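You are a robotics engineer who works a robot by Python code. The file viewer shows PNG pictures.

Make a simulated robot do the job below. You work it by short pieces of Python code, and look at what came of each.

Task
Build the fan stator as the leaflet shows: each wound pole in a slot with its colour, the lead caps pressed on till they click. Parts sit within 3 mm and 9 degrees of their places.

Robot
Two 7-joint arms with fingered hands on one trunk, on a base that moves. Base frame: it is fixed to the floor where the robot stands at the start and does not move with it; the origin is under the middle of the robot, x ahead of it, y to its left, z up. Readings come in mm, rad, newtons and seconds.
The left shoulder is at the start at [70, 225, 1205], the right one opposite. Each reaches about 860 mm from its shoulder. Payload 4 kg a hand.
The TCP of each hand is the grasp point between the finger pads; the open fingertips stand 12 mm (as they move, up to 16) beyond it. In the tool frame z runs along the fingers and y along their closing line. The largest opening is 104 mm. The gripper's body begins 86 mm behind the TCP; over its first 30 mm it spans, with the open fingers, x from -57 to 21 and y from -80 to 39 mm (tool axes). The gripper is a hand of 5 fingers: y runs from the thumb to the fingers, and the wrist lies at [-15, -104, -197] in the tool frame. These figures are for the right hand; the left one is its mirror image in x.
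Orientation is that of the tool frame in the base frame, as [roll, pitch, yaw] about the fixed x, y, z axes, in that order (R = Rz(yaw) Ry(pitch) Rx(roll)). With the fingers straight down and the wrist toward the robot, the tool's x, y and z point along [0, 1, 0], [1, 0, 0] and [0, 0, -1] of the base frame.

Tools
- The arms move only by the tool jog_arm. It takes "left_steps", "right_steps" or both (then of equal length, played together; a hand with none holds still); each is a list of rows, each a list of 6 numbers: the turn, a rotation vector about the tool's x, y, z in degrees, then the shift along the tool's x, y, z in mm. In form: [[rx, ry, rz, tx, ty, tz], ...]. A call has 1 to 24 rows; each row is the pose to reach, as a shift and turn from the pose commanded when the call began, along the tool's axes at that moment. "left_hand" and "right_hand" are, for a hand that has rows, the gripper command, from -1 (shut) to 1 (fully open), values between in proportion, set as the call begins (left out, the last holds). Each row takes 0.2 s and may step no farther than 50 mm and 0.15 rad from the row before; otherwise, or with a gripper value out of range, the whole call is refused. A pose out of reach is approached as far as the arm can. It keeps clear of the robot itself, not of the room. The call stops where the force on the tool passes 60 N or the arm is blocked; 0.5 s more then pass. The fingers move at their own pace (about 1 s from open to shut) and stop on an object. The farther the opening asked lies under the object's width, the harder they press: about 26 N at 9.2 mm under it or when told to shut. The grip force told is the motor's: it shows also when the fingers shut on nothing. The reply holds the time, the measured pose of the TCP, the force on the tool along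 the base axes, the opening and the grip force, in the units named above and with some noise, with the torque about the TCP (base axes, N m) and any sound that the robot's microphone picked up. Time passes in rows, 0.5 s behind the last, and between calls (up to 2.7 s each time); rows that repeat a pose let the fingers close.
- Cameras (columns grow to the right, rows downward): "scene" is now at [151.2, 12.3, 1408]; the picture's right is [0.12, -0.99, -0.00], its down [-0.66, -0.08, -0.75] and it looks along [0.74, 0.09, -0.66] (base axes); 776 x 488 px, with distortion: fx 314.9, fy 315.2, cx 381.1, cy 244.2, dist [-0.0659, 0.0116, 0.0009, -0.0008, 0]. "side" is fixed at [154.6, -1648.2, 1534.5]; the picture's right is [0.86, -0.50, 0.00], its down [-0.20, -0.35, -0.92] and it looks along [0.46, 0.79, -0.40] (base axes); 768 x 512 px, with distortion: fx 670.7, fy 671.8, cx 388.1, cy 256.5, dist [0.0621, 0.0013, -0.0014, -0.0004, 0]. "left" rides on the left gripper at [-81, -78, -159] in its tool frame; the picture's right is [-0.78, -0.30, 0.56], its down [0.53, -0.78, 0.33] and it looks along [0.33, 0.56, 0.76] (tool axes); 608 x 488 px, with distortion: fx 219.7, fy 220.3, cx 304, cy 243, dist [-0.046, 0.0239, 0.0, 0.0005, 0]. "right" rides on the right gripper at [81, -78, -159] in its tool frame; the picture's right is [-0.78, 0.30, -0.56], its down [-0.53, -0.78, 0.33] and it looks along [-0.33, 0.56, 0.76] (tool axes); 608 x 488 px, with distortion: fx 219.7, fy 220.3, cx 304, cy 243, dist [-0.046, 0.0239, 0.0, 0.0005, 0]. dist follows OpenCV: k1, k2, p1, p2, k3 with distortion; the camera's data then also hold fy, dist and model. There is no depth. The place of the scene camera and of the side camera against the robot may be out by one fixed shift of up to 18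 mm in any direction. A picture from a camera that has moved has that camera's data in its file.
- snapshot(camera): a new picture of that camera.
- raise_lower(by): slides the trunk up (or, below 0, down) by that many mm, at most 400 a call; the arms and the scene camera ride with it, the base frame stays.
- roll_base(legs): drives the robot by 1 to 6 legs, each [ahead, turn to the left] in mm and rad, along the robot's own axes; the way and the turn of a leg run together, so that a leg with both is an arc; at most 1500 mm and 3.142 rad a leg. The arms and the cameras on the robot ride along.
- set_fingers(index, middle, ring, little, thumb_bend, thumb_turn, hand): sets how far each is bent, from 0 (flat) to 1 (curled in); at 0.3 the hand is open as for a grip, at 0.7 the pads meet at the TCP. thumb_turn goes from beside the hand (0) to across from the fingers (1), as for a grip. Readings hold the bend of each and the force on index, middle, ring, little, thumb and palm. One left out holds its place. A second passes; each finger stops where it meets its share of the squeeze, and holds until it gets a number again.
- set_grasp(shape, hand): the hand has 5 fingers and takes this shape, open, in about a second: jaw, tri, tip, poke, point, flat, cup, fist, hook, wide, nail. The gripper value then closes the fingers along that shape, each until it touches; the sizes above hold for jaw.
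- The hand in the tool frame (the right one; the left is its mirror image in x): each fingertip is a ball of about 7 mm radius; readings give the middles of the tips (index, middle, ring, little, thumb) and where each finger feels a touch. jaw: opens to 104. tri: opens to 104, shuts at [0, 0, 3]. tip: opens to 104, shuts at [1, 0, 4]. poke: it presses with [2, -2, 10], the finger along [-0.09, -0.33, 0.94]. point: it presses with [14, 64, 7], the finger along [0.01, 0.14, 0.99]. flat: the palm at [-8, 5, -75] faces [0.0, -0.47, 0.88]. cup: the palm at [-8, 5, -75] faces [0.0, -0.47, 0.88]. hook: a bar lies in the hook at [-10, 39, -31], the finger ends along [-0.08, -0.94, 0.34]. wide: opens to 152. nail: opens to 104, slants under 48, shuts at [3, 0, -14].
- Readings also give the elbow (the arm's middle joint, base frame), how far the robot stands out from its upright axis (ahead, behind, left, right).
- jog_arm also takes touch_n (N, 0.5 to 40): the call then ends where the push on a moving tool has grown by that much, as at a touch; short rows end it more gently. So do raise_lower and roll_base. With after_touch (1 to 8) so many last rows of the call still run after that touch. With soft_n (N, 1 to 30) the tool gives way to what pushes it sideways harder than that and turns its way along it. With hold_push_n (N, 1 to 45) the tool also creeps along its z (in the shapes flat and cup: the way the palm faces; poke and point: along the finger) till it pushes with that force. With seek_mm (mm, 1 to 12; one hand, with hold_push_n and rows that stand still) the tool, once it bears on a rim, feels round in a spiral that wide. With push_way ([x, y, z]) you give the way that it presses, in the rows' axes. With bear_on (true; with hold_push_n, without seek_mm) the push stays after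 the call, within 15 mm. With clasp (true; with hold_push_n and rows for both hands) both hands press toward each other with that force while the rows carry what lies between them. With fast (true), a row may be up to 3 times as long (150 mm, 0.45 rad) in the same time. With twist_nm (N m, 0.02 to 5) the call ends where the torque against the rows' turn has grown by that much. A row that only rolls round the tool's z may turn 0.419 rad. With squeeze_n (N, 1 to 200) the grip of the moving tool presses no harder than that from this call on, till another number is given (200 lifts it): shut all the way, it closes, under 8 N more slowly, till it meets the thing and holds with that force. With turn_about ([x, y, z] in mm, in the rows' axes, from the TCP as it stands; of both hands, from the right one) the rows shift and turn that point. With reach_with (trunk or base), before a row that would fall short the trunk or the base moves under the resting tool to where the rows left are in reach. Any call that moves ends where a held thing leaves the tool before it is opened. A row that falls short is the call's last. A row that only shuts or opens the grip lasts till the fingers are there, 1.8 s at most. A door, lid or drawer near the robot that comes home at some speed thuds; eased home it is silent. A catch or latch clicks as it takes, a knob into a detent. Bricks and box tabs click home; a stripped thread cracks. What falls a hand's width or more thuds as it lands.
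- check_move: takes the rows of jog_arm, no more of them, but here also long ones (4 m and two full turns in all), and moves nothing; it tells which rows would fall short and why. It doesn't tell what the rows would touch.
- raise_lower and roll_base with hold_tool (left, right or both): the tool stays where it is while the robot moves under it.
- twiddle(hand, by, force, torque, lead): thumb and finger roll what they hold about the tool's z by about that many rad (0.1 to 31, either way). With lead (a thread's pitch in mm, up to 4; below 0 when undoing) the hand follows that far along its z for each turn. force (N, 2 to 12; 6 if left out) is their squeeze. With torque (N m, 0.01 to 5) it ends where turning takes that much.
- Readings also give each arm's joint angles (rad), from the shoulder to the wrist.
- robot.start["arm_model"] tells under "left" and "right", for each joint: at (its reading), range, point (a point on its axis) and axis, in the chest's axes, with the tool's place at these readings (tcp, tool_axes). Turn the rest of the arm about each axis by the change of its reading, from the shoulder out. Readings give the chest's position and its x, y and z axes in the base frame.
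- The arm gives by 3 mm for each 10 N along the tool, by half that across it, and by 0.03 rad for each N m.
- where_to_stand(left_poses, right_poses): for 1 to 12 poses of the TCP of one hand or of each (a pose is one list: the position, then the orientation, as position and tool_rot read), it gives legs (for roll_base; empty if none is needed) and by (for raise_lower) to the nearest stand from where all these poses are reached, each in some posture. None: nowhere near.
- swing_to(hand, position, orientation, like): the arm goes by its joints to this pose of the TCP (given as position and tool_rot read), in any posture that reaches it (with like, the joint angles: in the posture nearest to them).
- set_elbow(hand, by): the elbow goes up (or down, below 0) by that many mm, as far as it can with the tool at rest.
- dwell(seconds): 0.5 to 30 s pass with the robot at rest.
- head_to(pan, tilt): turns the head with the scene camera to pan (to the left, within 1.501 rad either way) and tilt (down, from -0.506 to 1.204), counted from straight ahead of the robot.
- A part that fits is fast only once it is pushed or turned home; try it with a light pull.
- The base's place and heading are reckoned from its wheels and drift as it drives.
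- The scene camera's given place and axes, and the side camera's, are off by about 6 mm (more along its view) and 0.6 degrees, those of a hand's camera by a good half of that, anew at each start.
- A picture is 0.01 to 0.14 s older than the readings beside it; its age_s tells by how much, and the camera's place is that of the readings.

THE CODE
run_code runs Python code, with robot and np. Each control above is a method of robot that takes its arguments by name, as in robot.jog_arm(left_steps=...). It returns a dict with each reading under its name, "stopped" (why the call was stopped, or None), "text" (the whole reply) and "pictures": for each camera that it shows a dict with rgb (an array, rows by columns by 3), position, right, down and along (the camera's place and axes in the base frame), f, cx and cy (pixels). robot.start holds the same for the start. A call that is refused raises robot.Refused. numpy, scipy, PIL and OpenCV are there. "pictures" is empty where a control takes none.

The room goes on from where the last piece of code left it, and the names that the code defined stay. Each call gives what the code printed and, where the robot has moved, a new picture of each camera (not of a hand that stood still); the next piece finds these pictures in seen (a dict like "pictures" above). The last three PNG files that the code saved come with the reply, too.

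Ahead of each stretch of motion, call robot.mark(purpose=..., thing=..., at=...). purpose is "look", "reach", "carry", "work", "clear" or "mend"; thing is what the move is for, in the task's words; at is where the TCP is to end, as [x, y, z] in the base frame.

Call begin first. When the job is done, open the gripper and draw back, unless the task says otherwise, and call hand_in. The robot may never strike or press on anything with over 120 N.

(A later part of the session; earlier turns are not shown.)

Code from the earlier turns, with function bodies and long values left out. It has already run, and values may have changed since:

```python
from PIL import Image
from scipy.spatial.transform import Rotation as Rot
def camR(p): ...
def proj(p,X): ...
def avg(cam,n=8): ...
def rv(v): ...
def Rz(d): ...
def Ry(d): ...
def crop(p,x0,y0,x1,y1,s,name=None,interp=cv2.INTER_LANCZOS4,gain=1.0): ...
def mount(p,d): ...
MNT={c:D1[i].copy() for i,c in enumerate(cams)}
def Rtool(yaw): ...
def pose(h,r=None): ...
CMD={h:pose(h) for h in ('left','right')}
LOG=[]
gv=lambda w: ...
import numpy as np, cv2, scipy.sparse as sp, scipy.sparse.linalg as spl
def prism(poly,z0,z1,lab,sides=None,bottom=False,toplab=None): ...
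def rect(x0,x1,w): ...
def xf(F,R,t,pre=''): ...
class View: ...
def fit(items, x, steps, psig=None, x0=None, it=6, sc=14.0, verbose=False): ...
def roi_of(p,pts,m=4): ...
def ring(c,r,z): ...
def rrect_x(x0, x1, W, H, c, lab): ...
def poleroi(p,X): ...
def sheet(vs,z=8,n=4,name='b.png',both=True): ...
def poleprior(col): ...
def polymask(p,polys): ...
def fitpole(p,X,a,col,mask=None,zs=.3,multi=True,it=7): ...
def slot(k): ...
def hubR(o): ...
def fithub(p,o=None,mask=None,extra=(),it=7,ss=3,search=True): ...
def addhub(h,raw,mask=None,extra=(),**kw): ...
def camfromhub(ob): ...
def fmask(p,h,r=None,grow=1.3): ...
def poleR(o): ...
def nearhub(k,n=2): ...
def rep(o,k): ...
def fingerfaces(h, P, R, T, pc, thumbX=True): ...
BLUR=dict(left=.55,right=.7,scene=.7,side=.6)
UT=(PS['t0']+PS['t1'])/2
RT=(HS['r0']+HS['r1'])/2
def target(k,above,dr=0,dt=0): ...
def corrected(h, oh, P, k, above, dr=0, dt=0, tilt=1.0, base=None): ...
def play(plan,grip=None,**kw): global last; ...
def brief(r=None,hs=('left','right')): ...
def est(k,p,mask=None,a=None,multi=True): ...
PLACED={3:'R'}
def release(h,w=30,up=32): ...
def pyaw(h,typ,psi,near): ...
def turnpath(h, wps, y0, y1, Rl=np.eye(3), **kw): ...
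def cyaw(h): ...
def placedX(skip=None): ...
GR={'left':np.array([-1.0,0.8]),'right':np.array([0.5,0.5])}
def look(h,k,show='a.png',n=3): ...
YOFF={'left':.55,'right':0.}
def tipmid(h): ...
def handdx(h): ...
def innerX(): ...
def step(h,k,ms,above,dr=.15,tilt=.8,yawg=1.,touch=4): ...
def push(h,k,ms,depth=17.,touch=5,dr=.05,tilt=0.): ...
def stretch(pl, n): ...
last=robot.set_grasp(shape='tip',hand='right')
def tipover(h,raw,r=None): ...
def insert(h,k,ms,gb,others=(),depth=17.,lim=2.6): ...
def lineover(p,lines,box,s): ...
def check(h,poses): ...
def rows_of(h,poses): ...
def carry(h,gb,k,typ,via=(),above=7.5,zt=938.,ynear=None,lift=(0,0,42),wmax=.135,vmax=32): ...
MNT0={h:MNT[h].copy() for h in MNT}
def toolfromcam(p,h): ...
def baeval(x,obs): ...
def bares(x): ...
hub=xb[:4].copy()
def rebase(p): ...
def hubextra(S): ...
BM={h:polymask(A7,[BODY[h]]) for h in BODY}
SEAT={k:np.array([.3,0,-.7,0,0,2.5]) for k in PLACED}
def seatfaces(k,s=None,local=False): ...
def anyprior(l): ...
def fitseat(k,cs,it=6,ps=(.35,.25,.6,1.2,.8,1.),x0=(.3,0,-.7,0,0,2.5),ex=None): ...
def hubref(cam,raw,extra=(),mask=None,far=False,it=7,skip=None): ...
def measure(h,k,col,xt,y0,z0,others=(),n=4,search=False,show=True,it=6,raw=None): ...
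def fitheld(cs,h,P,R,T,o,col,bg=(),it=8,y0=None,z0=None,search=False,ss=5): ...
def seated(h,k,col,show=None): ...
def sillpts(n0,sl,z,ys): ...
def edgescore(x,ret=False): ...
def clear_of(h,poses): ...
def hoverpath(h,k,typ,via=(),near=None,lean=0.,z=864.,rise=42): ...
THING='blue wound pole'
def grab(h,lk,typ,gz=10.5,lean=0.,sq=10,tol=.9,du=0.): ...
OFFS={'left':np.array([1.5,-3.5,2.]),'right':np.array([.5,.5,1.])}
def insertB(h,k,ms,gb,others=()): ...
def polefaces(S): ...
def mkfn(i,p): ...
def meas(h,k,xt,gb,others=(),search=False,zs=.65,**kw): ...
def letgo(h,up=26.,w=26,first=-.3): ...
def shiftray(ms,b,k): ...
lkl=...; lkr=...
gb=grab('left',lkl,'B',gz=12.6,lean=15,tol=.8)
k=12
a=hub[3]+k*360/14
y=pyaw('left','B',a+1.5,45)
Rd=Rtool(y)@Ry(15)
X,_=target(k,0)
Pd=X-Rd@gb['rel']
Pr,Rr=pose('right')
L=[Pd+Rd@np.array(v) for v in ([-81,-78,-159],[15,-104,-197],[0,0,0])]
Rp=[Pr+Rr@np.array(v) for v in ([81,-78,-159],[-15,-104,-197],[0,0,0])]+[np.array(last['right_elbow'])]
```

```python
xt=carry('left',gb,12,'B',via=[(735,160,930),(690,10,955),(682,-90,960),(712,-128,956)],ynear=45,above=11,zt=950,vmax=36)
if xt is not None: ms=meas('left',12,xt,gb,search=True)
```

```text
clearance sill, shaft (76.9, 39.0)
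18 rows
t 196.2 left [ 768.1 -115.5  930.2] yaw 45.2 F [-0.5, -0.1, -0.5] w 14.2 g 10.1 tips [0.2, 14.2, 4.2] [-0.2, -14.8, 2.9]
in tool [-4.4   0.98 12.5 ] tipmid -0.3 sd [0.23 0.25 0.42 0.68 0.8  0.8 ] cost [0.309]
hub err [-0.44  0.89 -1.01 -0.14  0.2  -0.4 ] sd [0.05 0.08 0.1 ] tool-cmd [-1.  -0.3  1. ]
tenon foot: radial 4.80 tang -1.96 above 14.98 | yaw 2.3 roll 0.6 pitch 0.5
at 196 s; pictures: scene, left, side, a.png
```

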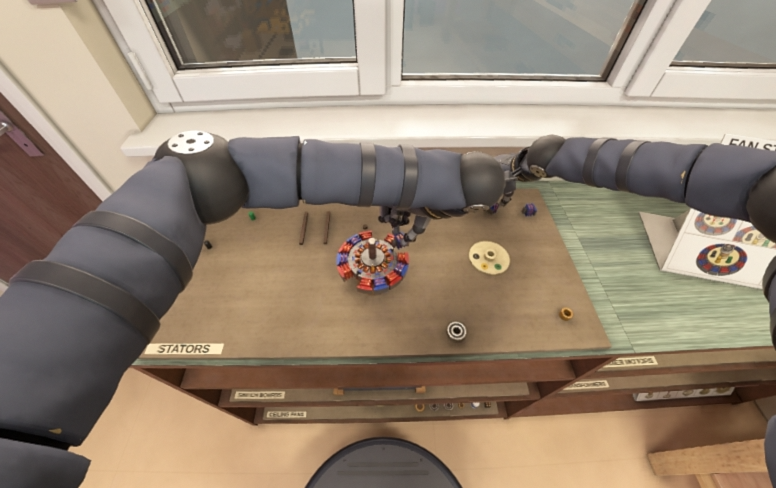

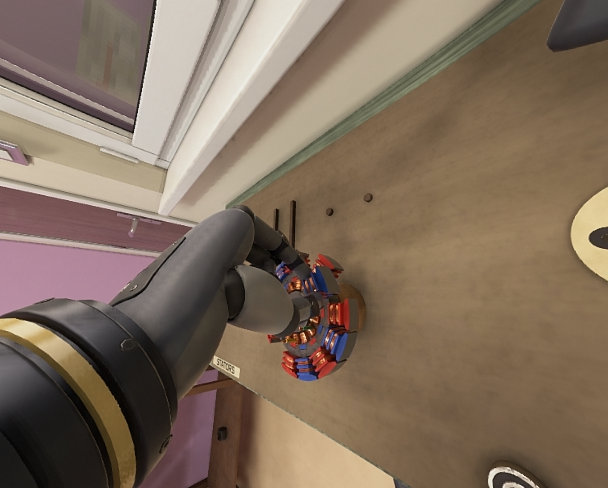

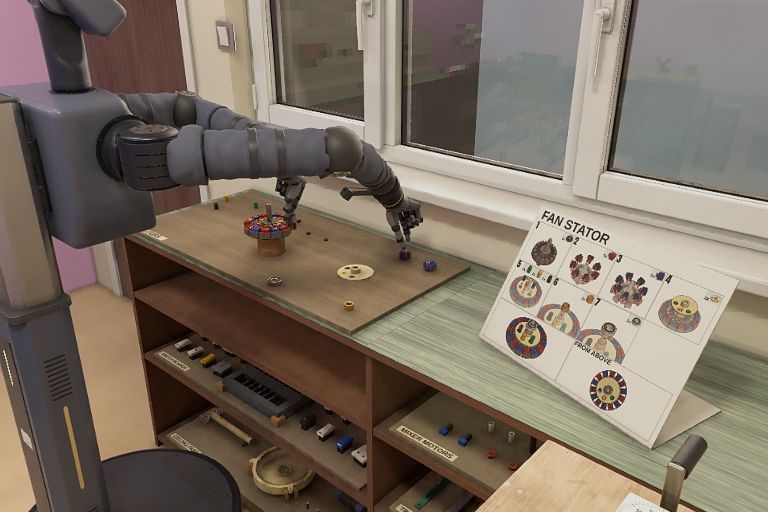

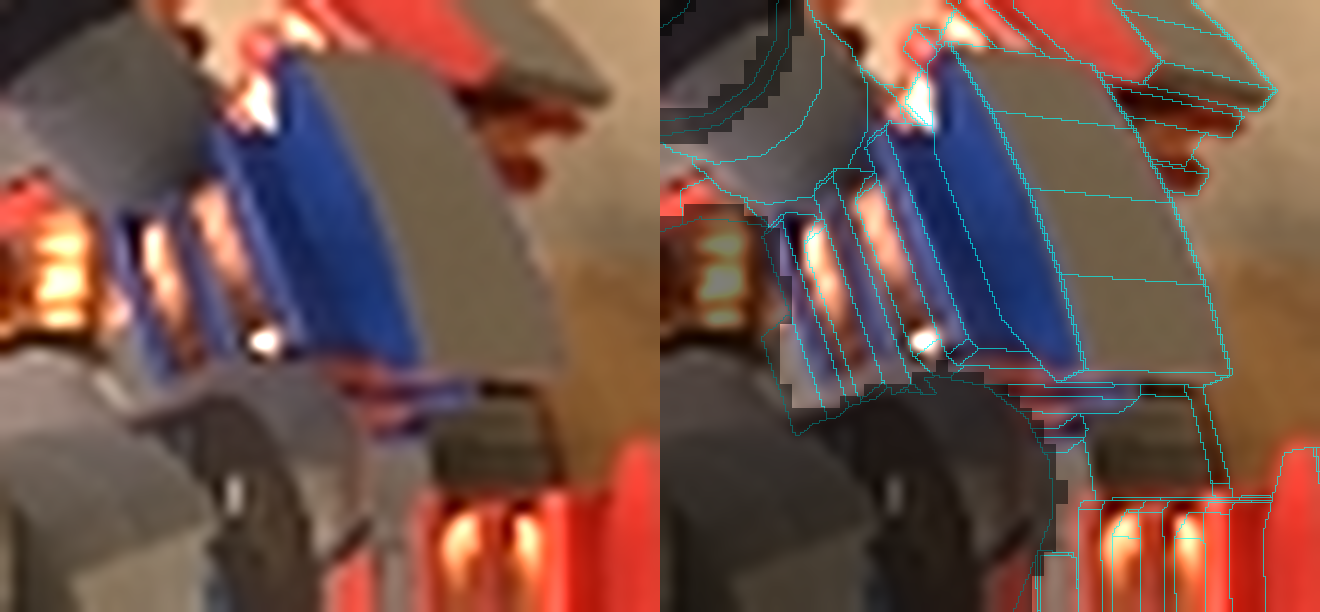

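```python
ms=meas('left',12,ms['x'].copy(),gb,others=('scene',),show=False)
msb=shiftray(ms,.6,12)
xt=step('left',12,msb,2.2,dr=.4,tilt=0.,yawg=.8)
ms=meas('left',12,xt,gb,others=('scene',))
Image.fromarray(np.hstack(ms['vv'][1].show(16,1.5))).save('b.png')
```

```text
in tool [-3.76  1.57 13.99] tipmid -0.3 sd [0.17 0.17 0.25 0.66 0.8  0.73] cost [0.298, 0.351]
hub err [-0.42  0.85 -0.97 -0.13  0.2  -0.38] sd [0.06 0.08 0.1 ] tool-cmd [-1.  -0.2  1. ]
tenon foot: radial 3.79 tang -1.47 above 13.60 | yaw 2.5 roll 0.5 pitch 0.2
tenon foot: radial 3.43 tang -1.26 above 13.16 | yaw 2.5 roll 0.5 pitch 0.2
t 197.3 left [ 768. -111.  919.] yaw 43.3 F [-0.4, -0.4, -0.1] w 13.3 g 9.9 tips [-0.9, 14.5, 3.6] [-0.2, -14.8, 2.9]
in tool [-3.67  1.15 13.87] tipmid -0.2 sd [0.18 0.18 0.23 0.66 0.86 0.75] cost [0.253, 0.336]
hub err [ 1.98  0.6  -1.76 -0.18 -0.01 -0.38] sd [0.06 0.08 0.1 ] tool-cmd [-0.2  0.6 -1.2]
tenon foot: radial 0.54 tang 0.97 above 0.66 | yaw -1.0 roll 1.0 pitch 0.6
at 197 s; pictures: scene, left, side, a.png, b.png
```

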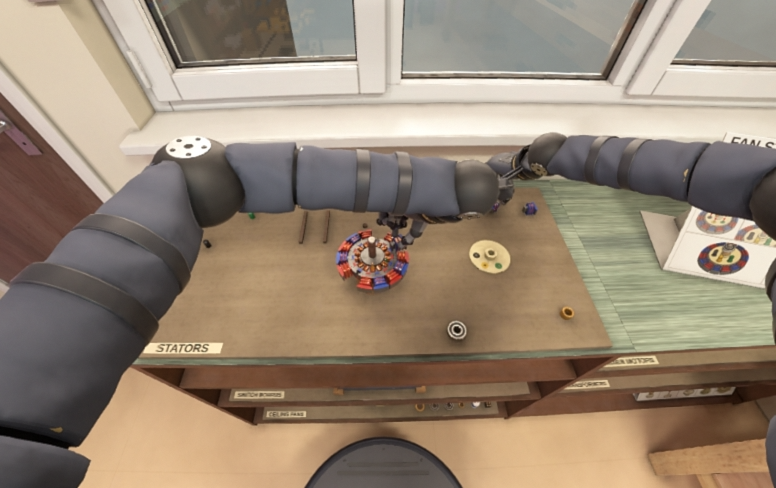

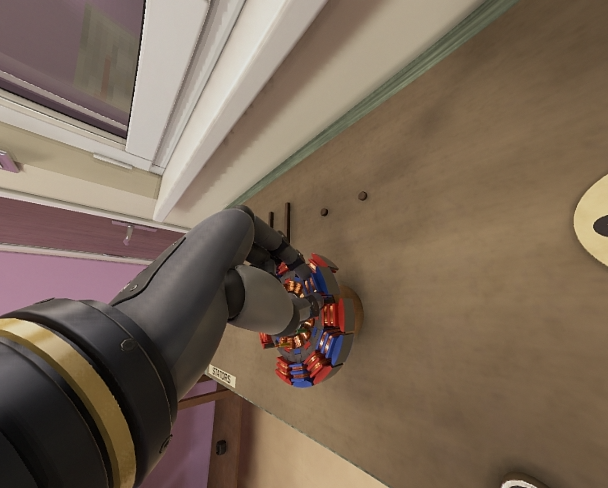

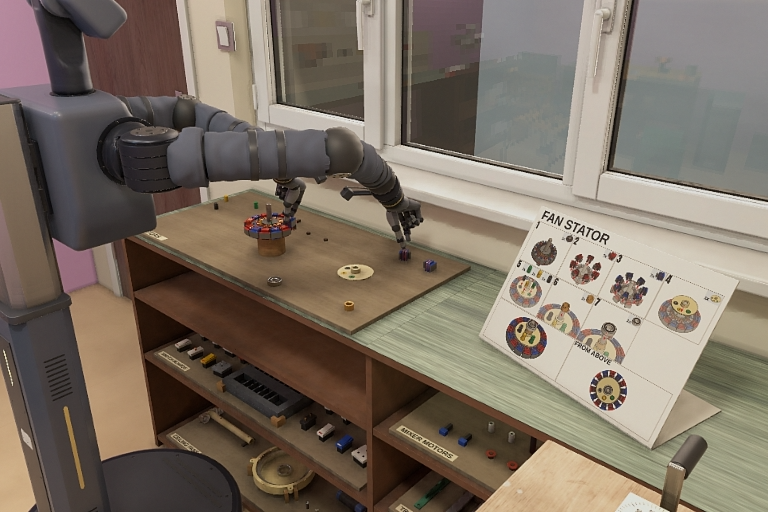

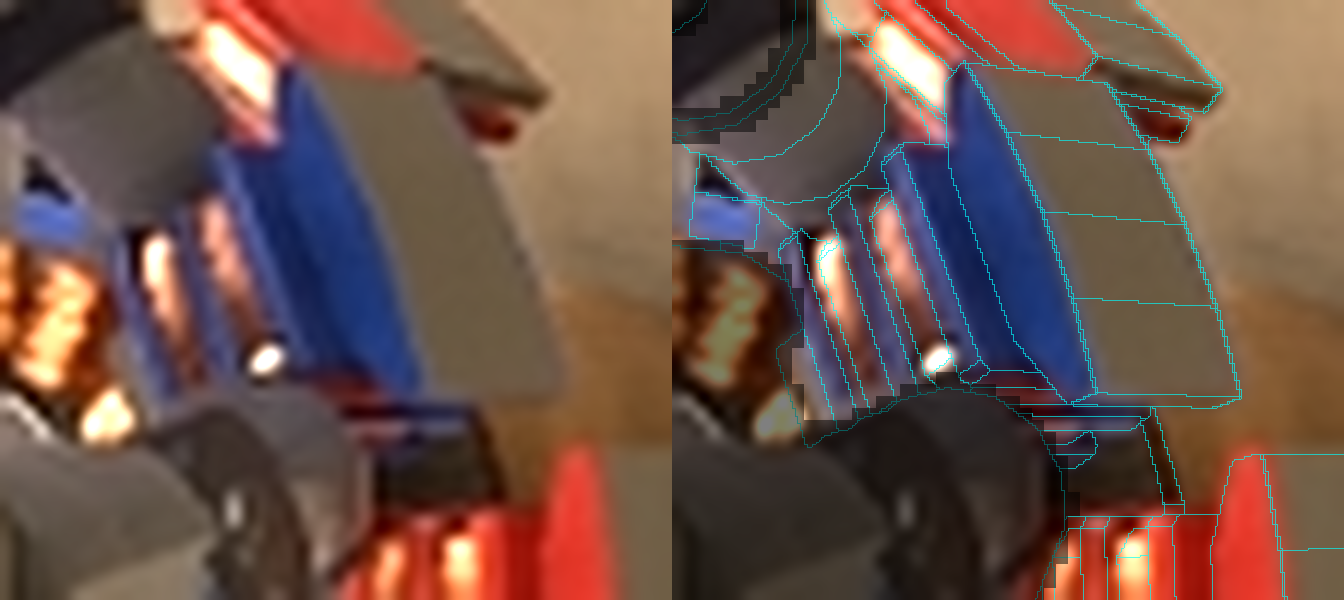

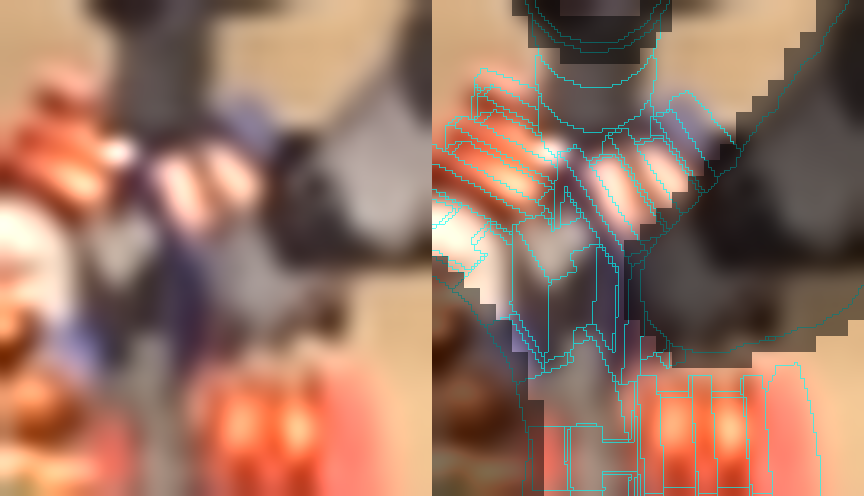

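```python
hh=push('left',12,ms,depth=10,touch=7,dr=.3); print(last['left_finger forces'],last.get('left_touch'))
ms=meas('left',12,ms['x'].copy(),gb,others=('scene',))
Image.fromarray(np.hstack(ms['vv'][1].show(16,1.5))).save('b.png')
```

```text
t 198.9 left [ 767.3 -113.4  917.7] yaw 44.0 F [0.2, -3.4, 2.3] w 13.0 g 10.0 tips [-0.5, 13.3, 3.5] [-0.1, -15.1, 2.5]
STOPPED: stopped in row 6 (left hand): the force on the tool changed by as much as was asked; the commanded pose now lies on the row's line, as far along as th
commanded foot height -0.6
[7.9, 0.0, 0.0, 0.0, 9.5, 0.0] [[-0.6, 8.6, 4.2], None, None, None, [-1.3, -10.7, 5.9]]
in tool [-3.75  0.8  14.46] tipmid -0.9 sd [0.2  0.19 0.28 0.77 0.89 0.84] cost [0.22, 0.363]
hub err [ 0.3   2.22 -0.89 -0.14  0.04 -0.27] sd [0.06 0.08 0.09] tool-cmd [ 0.2 -0.8 -0. ]
tenon foot: radial 1.13 tang -0.24 above 0.76 | yaw 1.3 roll 9.4 pitch 3.4
at 199 s; pictures: scene, side, a.png, b.png
```

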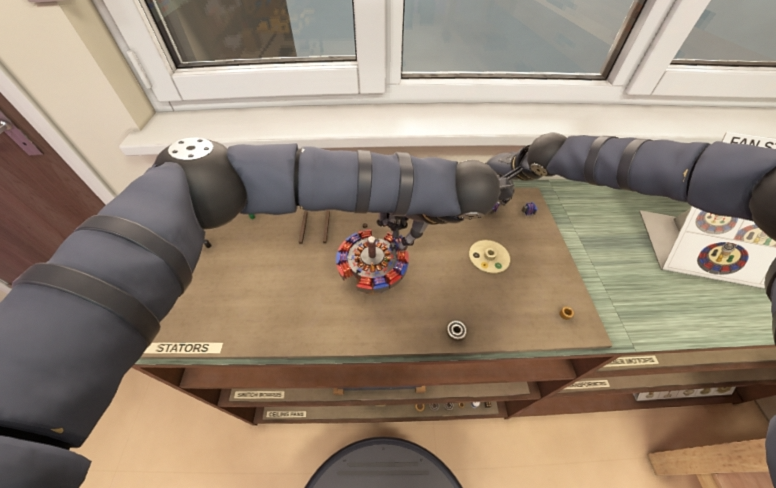

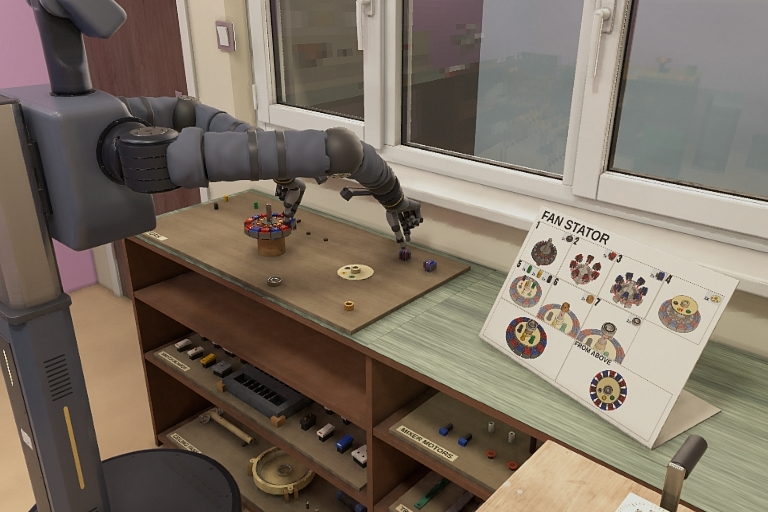

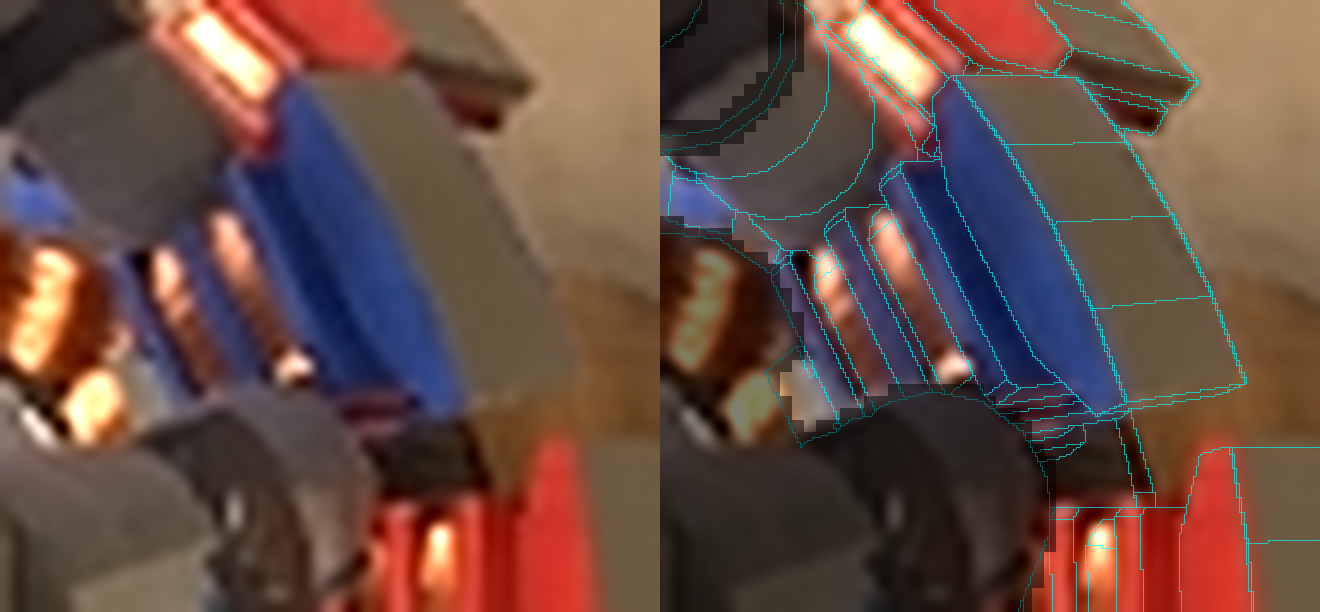

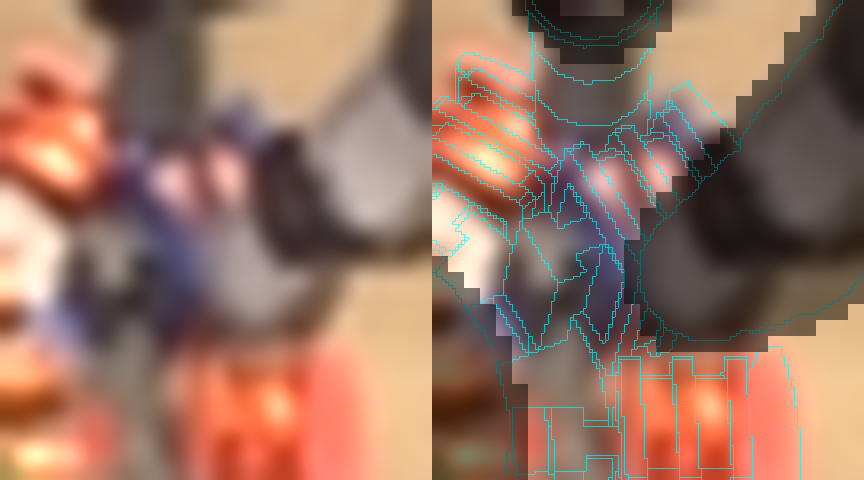

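```python
r=robot.snapshot(camera='left'); print([k for k in r.keys()]); print(r['text'][:600])
ms=meas('left',12,ms['x'].copy(),gb,others=('scene',),n=10,zs=2.)
sd=avg('side',10); uv=proj(sd,ms['o'][:3])[0].astype(int)
a_=crop(sd,uv[0]-25,uv[1]-25,uv[0]+25,uv[1]+25,14,gain=1.4)
sc=avg('scene',10); uv=proj(sc,ms['o'][:3])[0].astype(int)
b_=crop(sc,uv[0]-25,uv[1]-25,uv[0]+25,uv[1]+25,14,gain=1.4)
Image.fromarray(np.hstack([a_,b_])).save('b.png')
rr=avg('right',4); print(proj(mount(rr,MNT['right']),ms['o'][:3]))
```

```text
['stopped', 'text', 'taken', 'pictures']
taken
in tool [-3.47  1.09 15.07] tipmid -0.9 sd [0.21 0.2  0.29 0.79 0.98 0.91] cost [0.215, 0.322]
hub err [ 0.3   2.22 -0.89 -0.14  0.04 -0.26] sd [0.06 0.08 0.1 ] tool-cmd [ 0.2 -0.8 -0. ]
tenon foot: radial 0.66 tang 0.53 above 0.40 | yaw 0.1 roll 10.9 pitch 3.8
[[365914.2461182  233450.05824765]]
at 199 s; pictures: a.png, b.png
```

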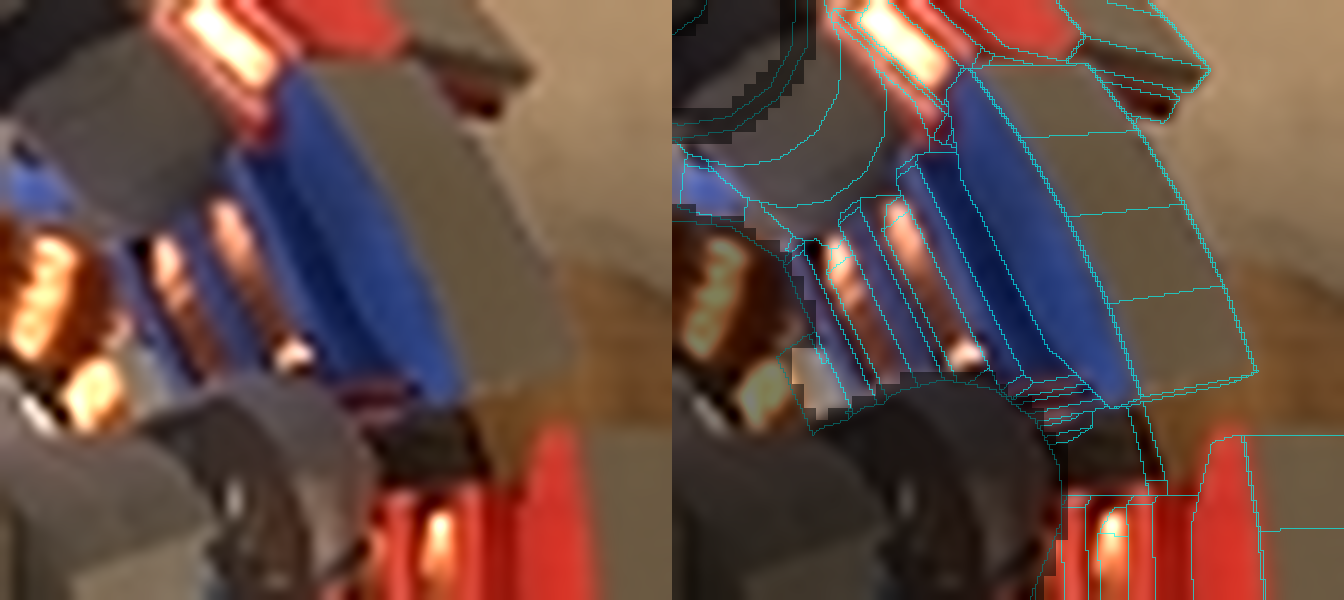

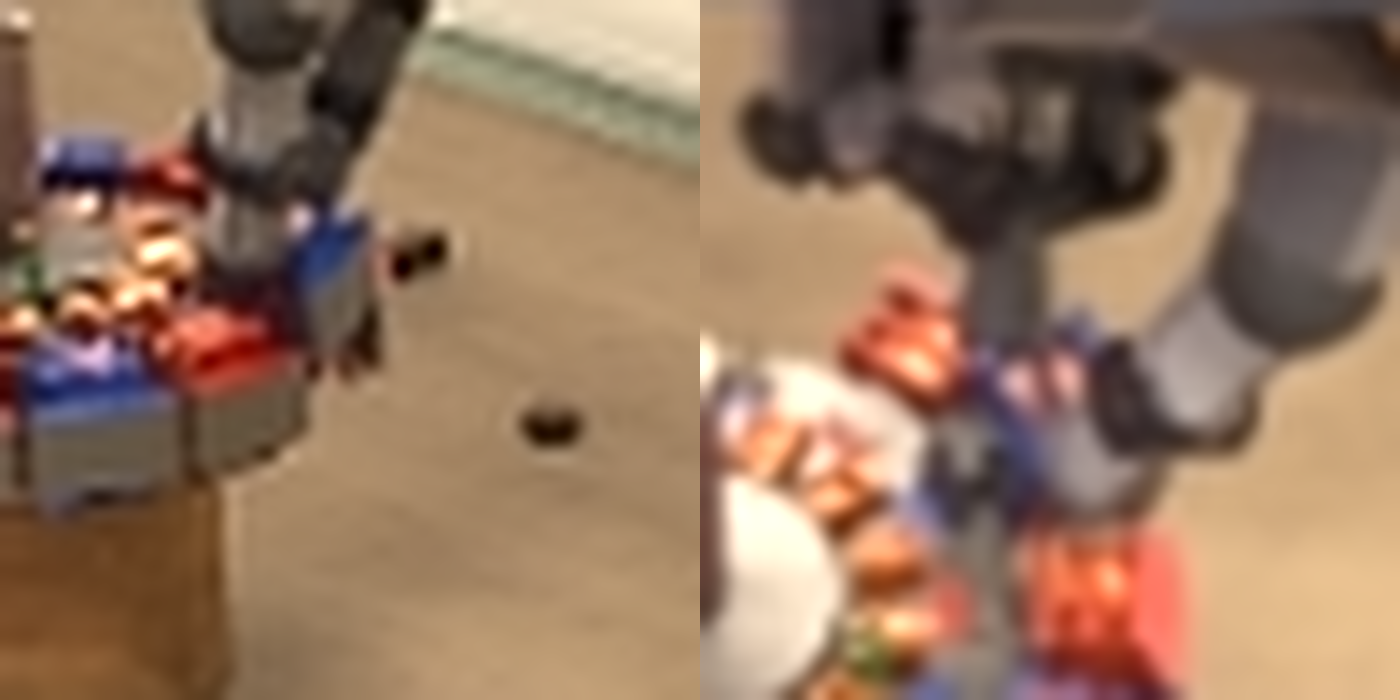

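```python
def upright(h,k,ms,above,dr=.2,dt=0.,tilt=1.,yawg=1.,n=4,touch=8):
    oh=ms['o'].copy(); T0=np.array(last[h+'_fingertips'])
    Xt,Rt=target(k,above,dr,dt); Rp=poleR(oh); foot=np.array([UT,0,-8.]); f0=oh[:3]+Rp@foot; f1=Xt+Rt@foot
    w=Rot.from_matrix(Rt@Rp.T).as_rotvec(); w[:2]*=tilt; w[2]*=yawg; c=CMD[h]; rows=[]
    for t in np.arange(1,n+1)/n:
        D=rv(w*t); Pn=f0+(f1-f0)*t+D@(ms['P']-f0); rows.append((c[0]+(Pn-ms['P']),D@c[1]))
    t=check(h,rows)['text']
    if not t.startswith('every'): print(t); return None
    play({h:rows},**({'touch_n':touch} if touch else {})); brief(hs=[h]); print(last[h+'_finger forces'],last.get(h+'_touch'))
    xt=ms['x'].copy(); Rn=rv(w)@Rp; xt[3]=np.degrees(np.arctan2(Rn[1,0],Rn[0,0])); xt[4:]*=1-tilt
    T1=np.array(last[h+'_fingertips']); xt[:3]+=((T1[0]+T1[4])-(T0[0]+T0[4]))/2*[1,1,0]
    return xt
robot.mark(purpose='mend',thing=THING,at=[float(v) for v in CMD['left'][0]])
xt=upright('left',12,ms,0.1,dr=.2,dt=.1,tilt=.95,yawg=1.,n=5,touch=8)
if xt is not None:
    ms=meas('left',12,xt,gb,others=('scene',),n=6,zs=2.)
    Image.fromarray(np.hstack(ms['vv'][1].show(16,1.5))).save('b.png')
```

```text
clearance sill, shaft (183.5, 24.8)
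t 200.7 left [ 769.2 -109.6  918.3] yaw 43.7 F [-0.6, -1.0, 1.6] w 6.4 g 4.7 tips [-2.5, 6.3, 3.1] [-1.0, -6.5, 2.2]
STOPPED: stopped in row 5 (left hand): the held thing left the tool; the commanded pose is now the measured one
[0.9, 0.1, 0.0, 0.1, 2.5, 0.0] [[-1.8, 1.2, 4.9], None, None, None, [-1.9, -5.4, 7.3]]
in tool [-3.08  0.38 14.09] tipmid -0.1 sd [0.2  0.22 0.44 0.85 1.19 0.8 ] cost [0.559, 0.439]
hub err [-0.69  1.7  -1.22 -0.16  0.03 -0.28] sd [0.06 0.07 0.12] tool-cmd [-0.2 -1.   1.6]
tenon foot: radial -0.90 tang -2.99 above 5.11 | yaw 4.7 roll -7.4 pitch 9.0
at 201 s; pictures: scene, left, side, a.png, b.png
```

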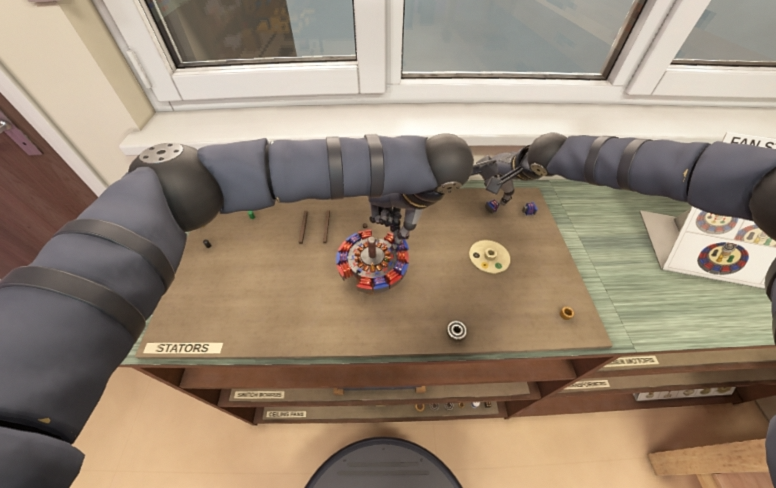

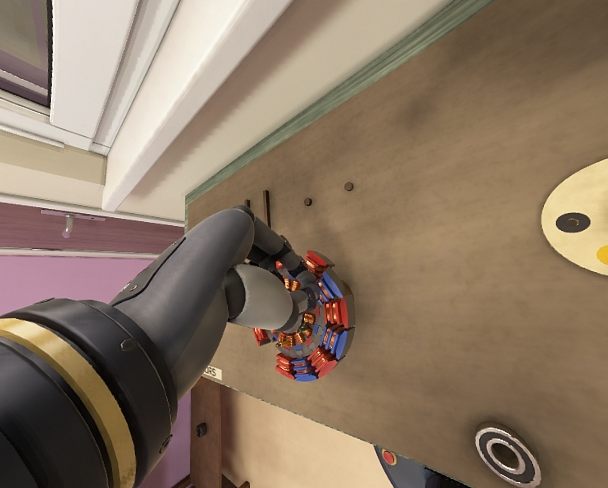

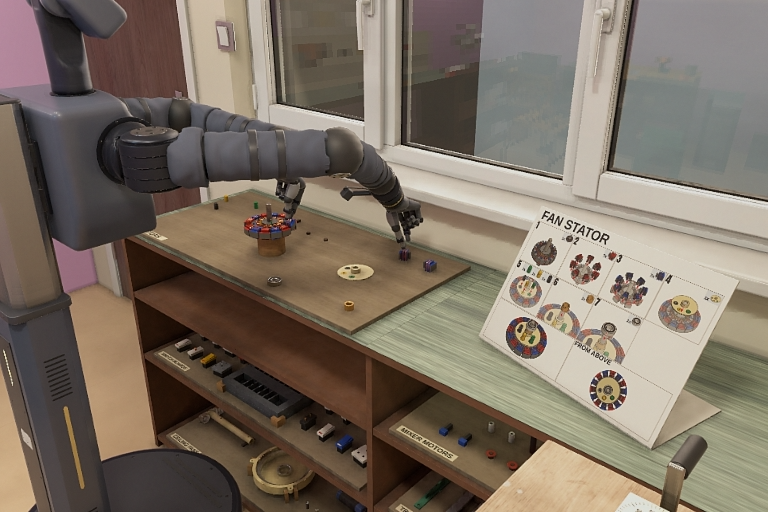

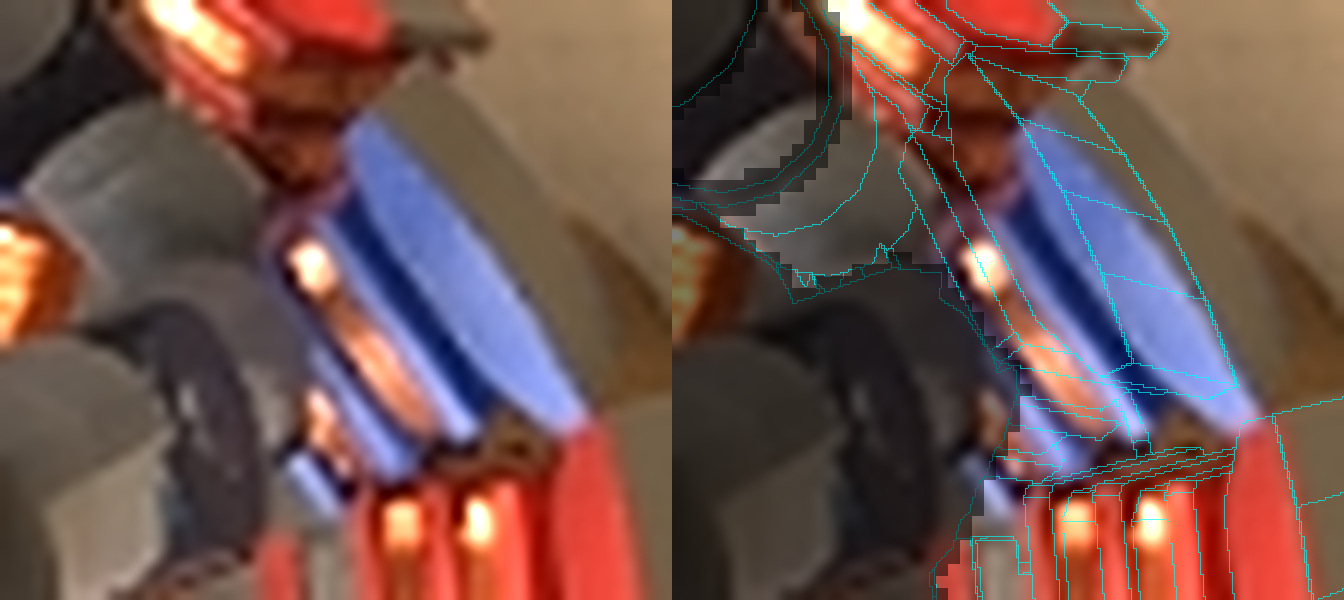

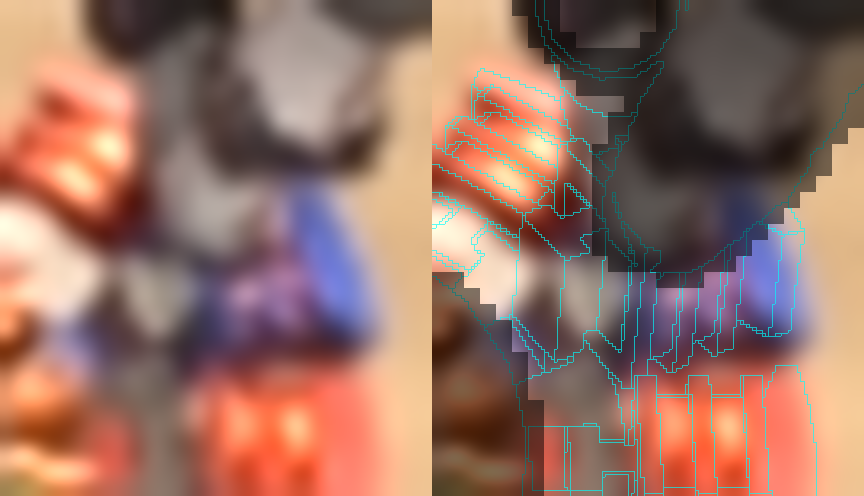

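```python
h='left'; k=12; a=hub[3]+k*360/14
raw=avg(h,8); p=mount(raw,MNT[h]); P,R=toolfromcam(p,h); T=last[h+'_fingertips']; X,Rt=target(k,-16)
blk=xf(prism(rect(-12,20,34),-14,30,'X','X',toplab='X'),Rt,X)
CL,o,Hm,vh=hubref(h,raw,blk+fingerfaces(h,P,R,T,p['position'])); P,R=toolfromcam(CL,h)
rs=avg('scene',10); CS=hubref('scene',rs,blk+fingerfaces(h,P,R,T,rs['position']),far=True)[0]
rd=avg('side',12)
print(MNT.keys())
uv=proj(CL,X+[0,0,12])[0].astype(int); a_=crop(CL,uv[0]-36,uv[1]-36,uv[0]+36,uv[1]+36,12,'a.png',gain=1.4)
uv=proj(rd,X+[0,0,12])[0].astype(int); a_=crop(rd,uv[0]-25,uv[1]-25,uv[0]+25,uv[1]+25,14,gain=1.4)
uv=proj(CS,X+[0,0,12])[0].astype(int); b_=crop(CS,uv[0]-25,uv[1]-25,uv[0]+25,uv[1]+25,14,gain=1.4)
Image.fromarray(np.hstack([a_,b_])).save('b.png')
```

```text
dict_keys(['scene', 'side', 'left', 'right'])
at 201 s; pictures: a.png, b.png
```

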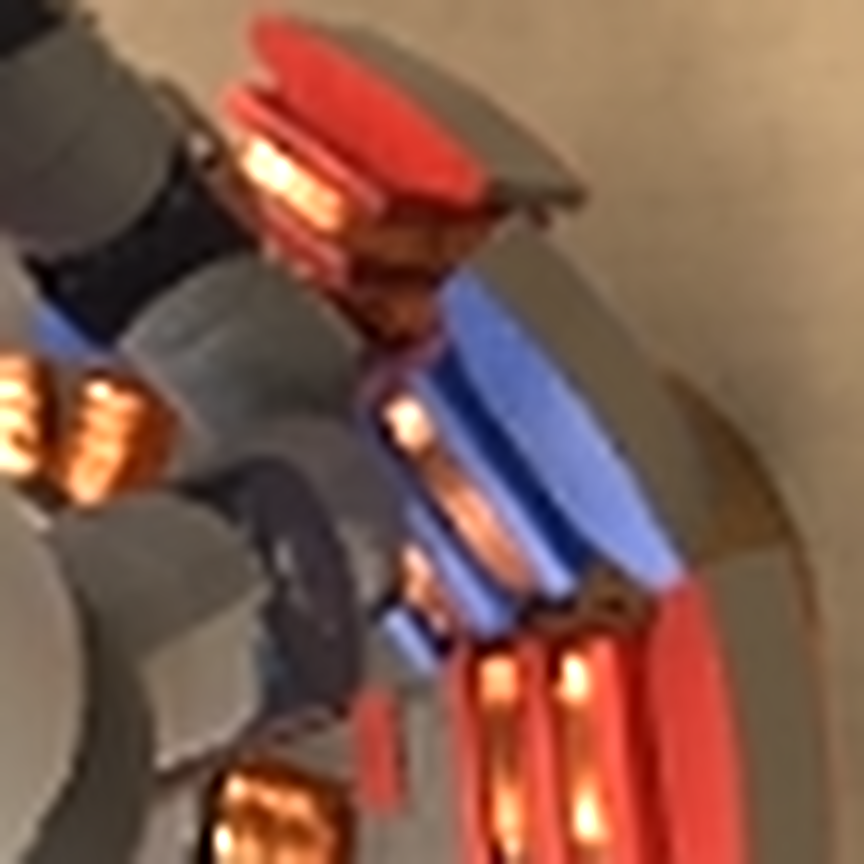

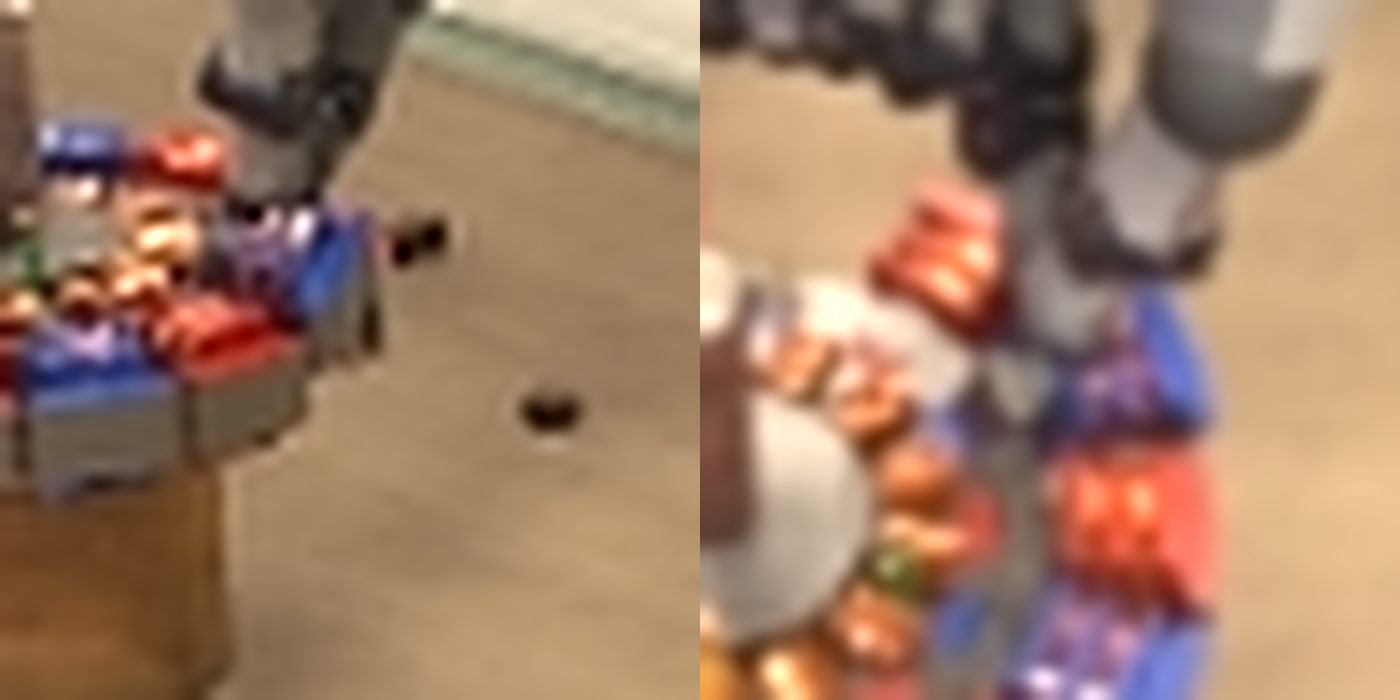

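```python
def freefit(k,cs,exs,starts,top=3,it=9):
    X,_=target(k,-16); bg=nearhub(k)+innerX()+sum([seatfaces(q) for q in PLACED if q!=k and min((q-k)%14,(k-q)%14)<=2],[]); items=[]
    for (nm,p),ex in zip(cs,exs):
        v=View(p,roi_of(p,np.vstack([ring(np.r_[X,0],24,X[2]+28),ring(np.r_[X,0],24,X[2]-2)]),1),ss=3 if nm in('left','right') else 4,cell=5,blur=BLUR[nm],mask=BM.get(nm))
        items.append((v,lambda x,p=p,ex=ex:(seatfaces(k,x)+bg+ex,camR(p),p['position']),list(range(6)),anyprior))
    sc=[]
    for s in starts:
        v,fn=items[0][:2]; v.solve(v.render(*fn(np.array(s,float))),anyprior,25); sc.append((v.cost,tuple(s)))
    sc.sort(); res=[]
    for c,s in sc[:top]:
        x,Hm=fit(items,np.array(s,float),[.3,.3,.3,1.2,1.2,1.2],[8,8,8,20,20,20],it=it,sc=16); res.append((sum(i[0].cost for i in items),x)); print(s,round(c,3),'->',x.round(1),[round(i[0].cost,3) for i in items])
    x=min(res,key=lambda z:z[0])[1]
    for v,fn,_,_ in items: v.solve(v.render(*fn(x)),anyprior,25)
    a=hub[3]+k*360/14; o=np.r_[hub[:3]+Rz(a)@(np.array([RT-UT,0,-8])+x[:3]),a+x[3],x[4],x[5]]; rep(o,k)
    return x,o,[i[0] for i in items]
import time; t0=time.time()
starts=[(du,dv,dz,0,ro,pi) for du in (1,4) for dv in (-3,0) for dz in (8,11,14) for ro in (10,22,34) for pi in (5,17)]
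exs=[fingerfaces(h,P,R,T,CL['position']),fingerfaces(h,P,R,T,CS['position'])]
x12,o12,vv=freefit(12,[('left',CL),('scene',CS)],exs,starts,top=2); print(time.time()-t0)
Image.fromarray(np.hstack(vv[0].show(10,1.5))).save('a.png'); Image.fromarray(np.hstack(vv[1].show(14,1.5))).save('b.png')
```

```text
(1, -3, 11, 0, 22, 5) 0.186 -> [ 1.5 -2.  11.8 -3.4 24.2  6.5] [0.308, 0.23]
(1, -3, 14, 0, 22, 17) 0.208 -> [ 1.6 -2.  11.7 -3.5 24.3  6.4] [0.308, 0.229]
tenon foot: radial 0.98 tang 1.82 above -2.04 | yaw -3.5 roll 24.3 pitch 6.4
24.822149991989136
at 201 s; pictures: a.png, b.png
```

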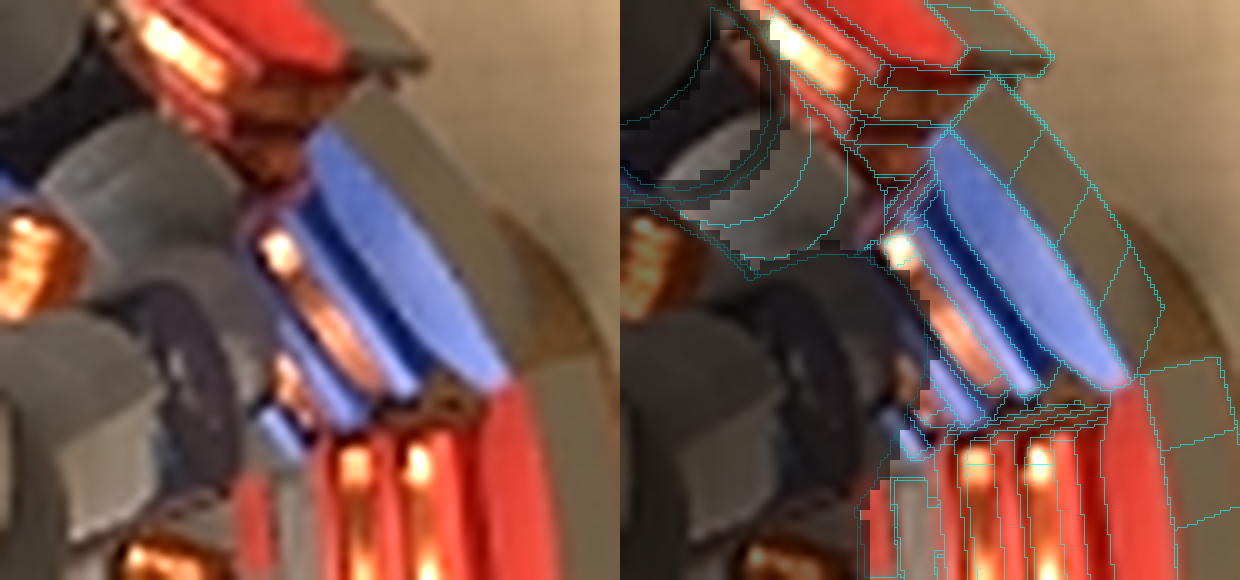

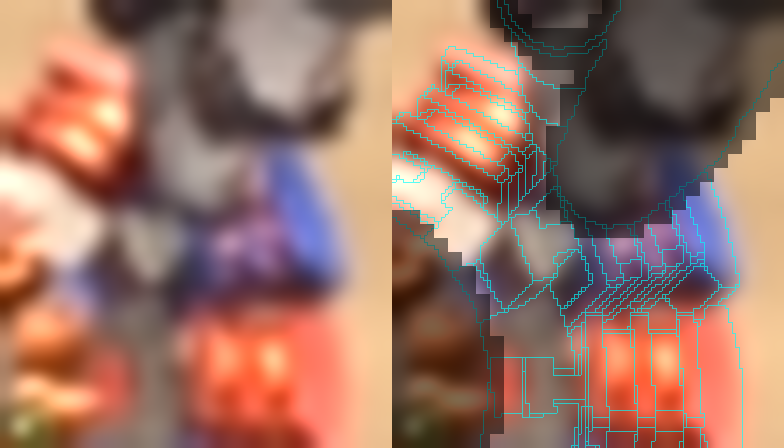

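```python
Rs=Rz(a); Rp=poleR(o12)
def toslot(X): return (np.atleast_2d(X)-hub[:3])@Rs
def topole(X): return (np.atleast_2d(X)-o12[:3])@Rp
T=np.array(last['left_fingertips']); tc=last['left_touch']
for nm,v in [('index',T[0]),('thumb',T[4]),('itouch',tc[0]),('ttouch',tc[4])]:
    X_=P+R@np.array(v); print(nm,'slot',toslot(X_).round(1),'pole',topole(X_).round(1))
print('tool axes in slot frame\n',(Rs.T@R).round(2)); print('P',P,'reading',pose('left')[0],'CMD',CMD['left'][0])
for nm,v in dict(tenA=(UT,-4.7,-8),tenB=(UT,4.7,-8),tenTop=(UT,0,8),ifl_tl=(-7.5,-9.45,12.8),ifl_tr=(-7.5,9.45,12.8),ifl_br=(-7.5,9.45,-12.8),ifl_bl=(-7.5,-9.45,-12.8),ofl_tl=(7.5,-9.45,12.8),ofl_tr=(7.5,9.45,12.8),sh_tl=(11,-13.7,8),sh_tr=(11,13.7,8),sh_br=(11,13.7,-8),sh_bl=(11,-13.7,-8)).items():
    print(nm,toslot(o12[:3]+Rp@np.array(v)).round(1))
print({k:v.round(1) for k,v in SEAT.items()}); print(GR,YOFF,OFFS,MNT['left'],MNT0['left'])
```

```text
index slot [[56.6  6.8 20.4]] pole [[-2.2 14.9 11.4]]
thumb slot [[55.3 -5.6 23.8]] pole [[-3.4  4.9 19.5]]
itouch slot [[55.6  1.5 19.7]] pole [[-3.   9.7 12.9]]
ttouch slot [[55.3 -5.4 18.5]] pole [[-2.9  2.9 14.7]]
tool axes in slot frame
 [[-0.98 -0.   -0.19]
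 [ 0.03  0.98 -0.17]
 [ 0.19 -0.18 -0.97]]
P [ 767.18922583 -110.90894516  918.27895655] reading [ 769.2 -109.6  918.3] CMD [ 767.46282903 -109.93971666  916.79481271]
tenA [[42.  -2.5 -4. ]]
tenB [[42.8  6.1 -0.1]]
tenTop [[43.7 -4.8 12.4]]
ifl_tl [[ 49.6 -15.6  12.3]]
ifl_tr [[51.1  1.5 20. ]]
ifl_br [[48.9 12.2 -3.2]]
ifl_bl [[ 47.5  -5.  -10.9]]
ofl_tl [[ 64.5 -16.2  10.6]]
ofl_tr [[66.   1.  18.4]]
sh_tl [[ 67.2 -18.2   4.2]]
sh_tr [[69.4  6.7 15.4]]
sh_br [[68.  13.4  0.9]]
sh_bl [[ 65.9 -11.5 -10.3]]
{3: array([ 0.3,  0.1, -1. , -0.1, -0.2,  2. ]), 1: array([ 0.4,  0.1, -0.7,  0.2,  0. ,  2.7]), 11: array([ 0.2, -0.1, -0.4, -0.1,  0.4,  2.2]), 5: array([ 0.4, -0.1,  0.5, -0. , -0. ,  2.7]), 13: array([ 0.2,  0.1, -0.8,  0.8, -0.3,  3.3]), 7: array([ 0.5, -0.1,  0.4, -0.2,  0.5,  1.8]), 9: array([ 0.2,  0.1,  0.1,  0.6, -0.3,  2.4]), 2: array([ 0.3,  0.1, -1.2, -0.4, -0.1,  3. ]), 4: array([ 0.7, -0.2,  0.8,  0. , -0.3,  3.1]), 10: array([0.6, 0.1, 0.1, 0.7, 0.7, 1.7]), 8: array([ 1. , -0.2,  1.1, -0.6,  0. ,  2.4])}
{'left': array([-1. ,  0.8]), 'right': array([ 1.3, -0.2])} {'left': 0.55, 'right': -0.5} {'left': array([ 1.5, -3.5,  2. ]), 'right': array([0.5, 0.5, 1. ])} [-1.0665314  -2.5808856  -0.46033631 -0.00010551  0.00471403  0.00356461] [-1.2749104  -3.09851805 -1.60281559 -0.00178487 -0.00038823  0.00488014]
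at 201 s; pictures: none, as the robot has not moved
```

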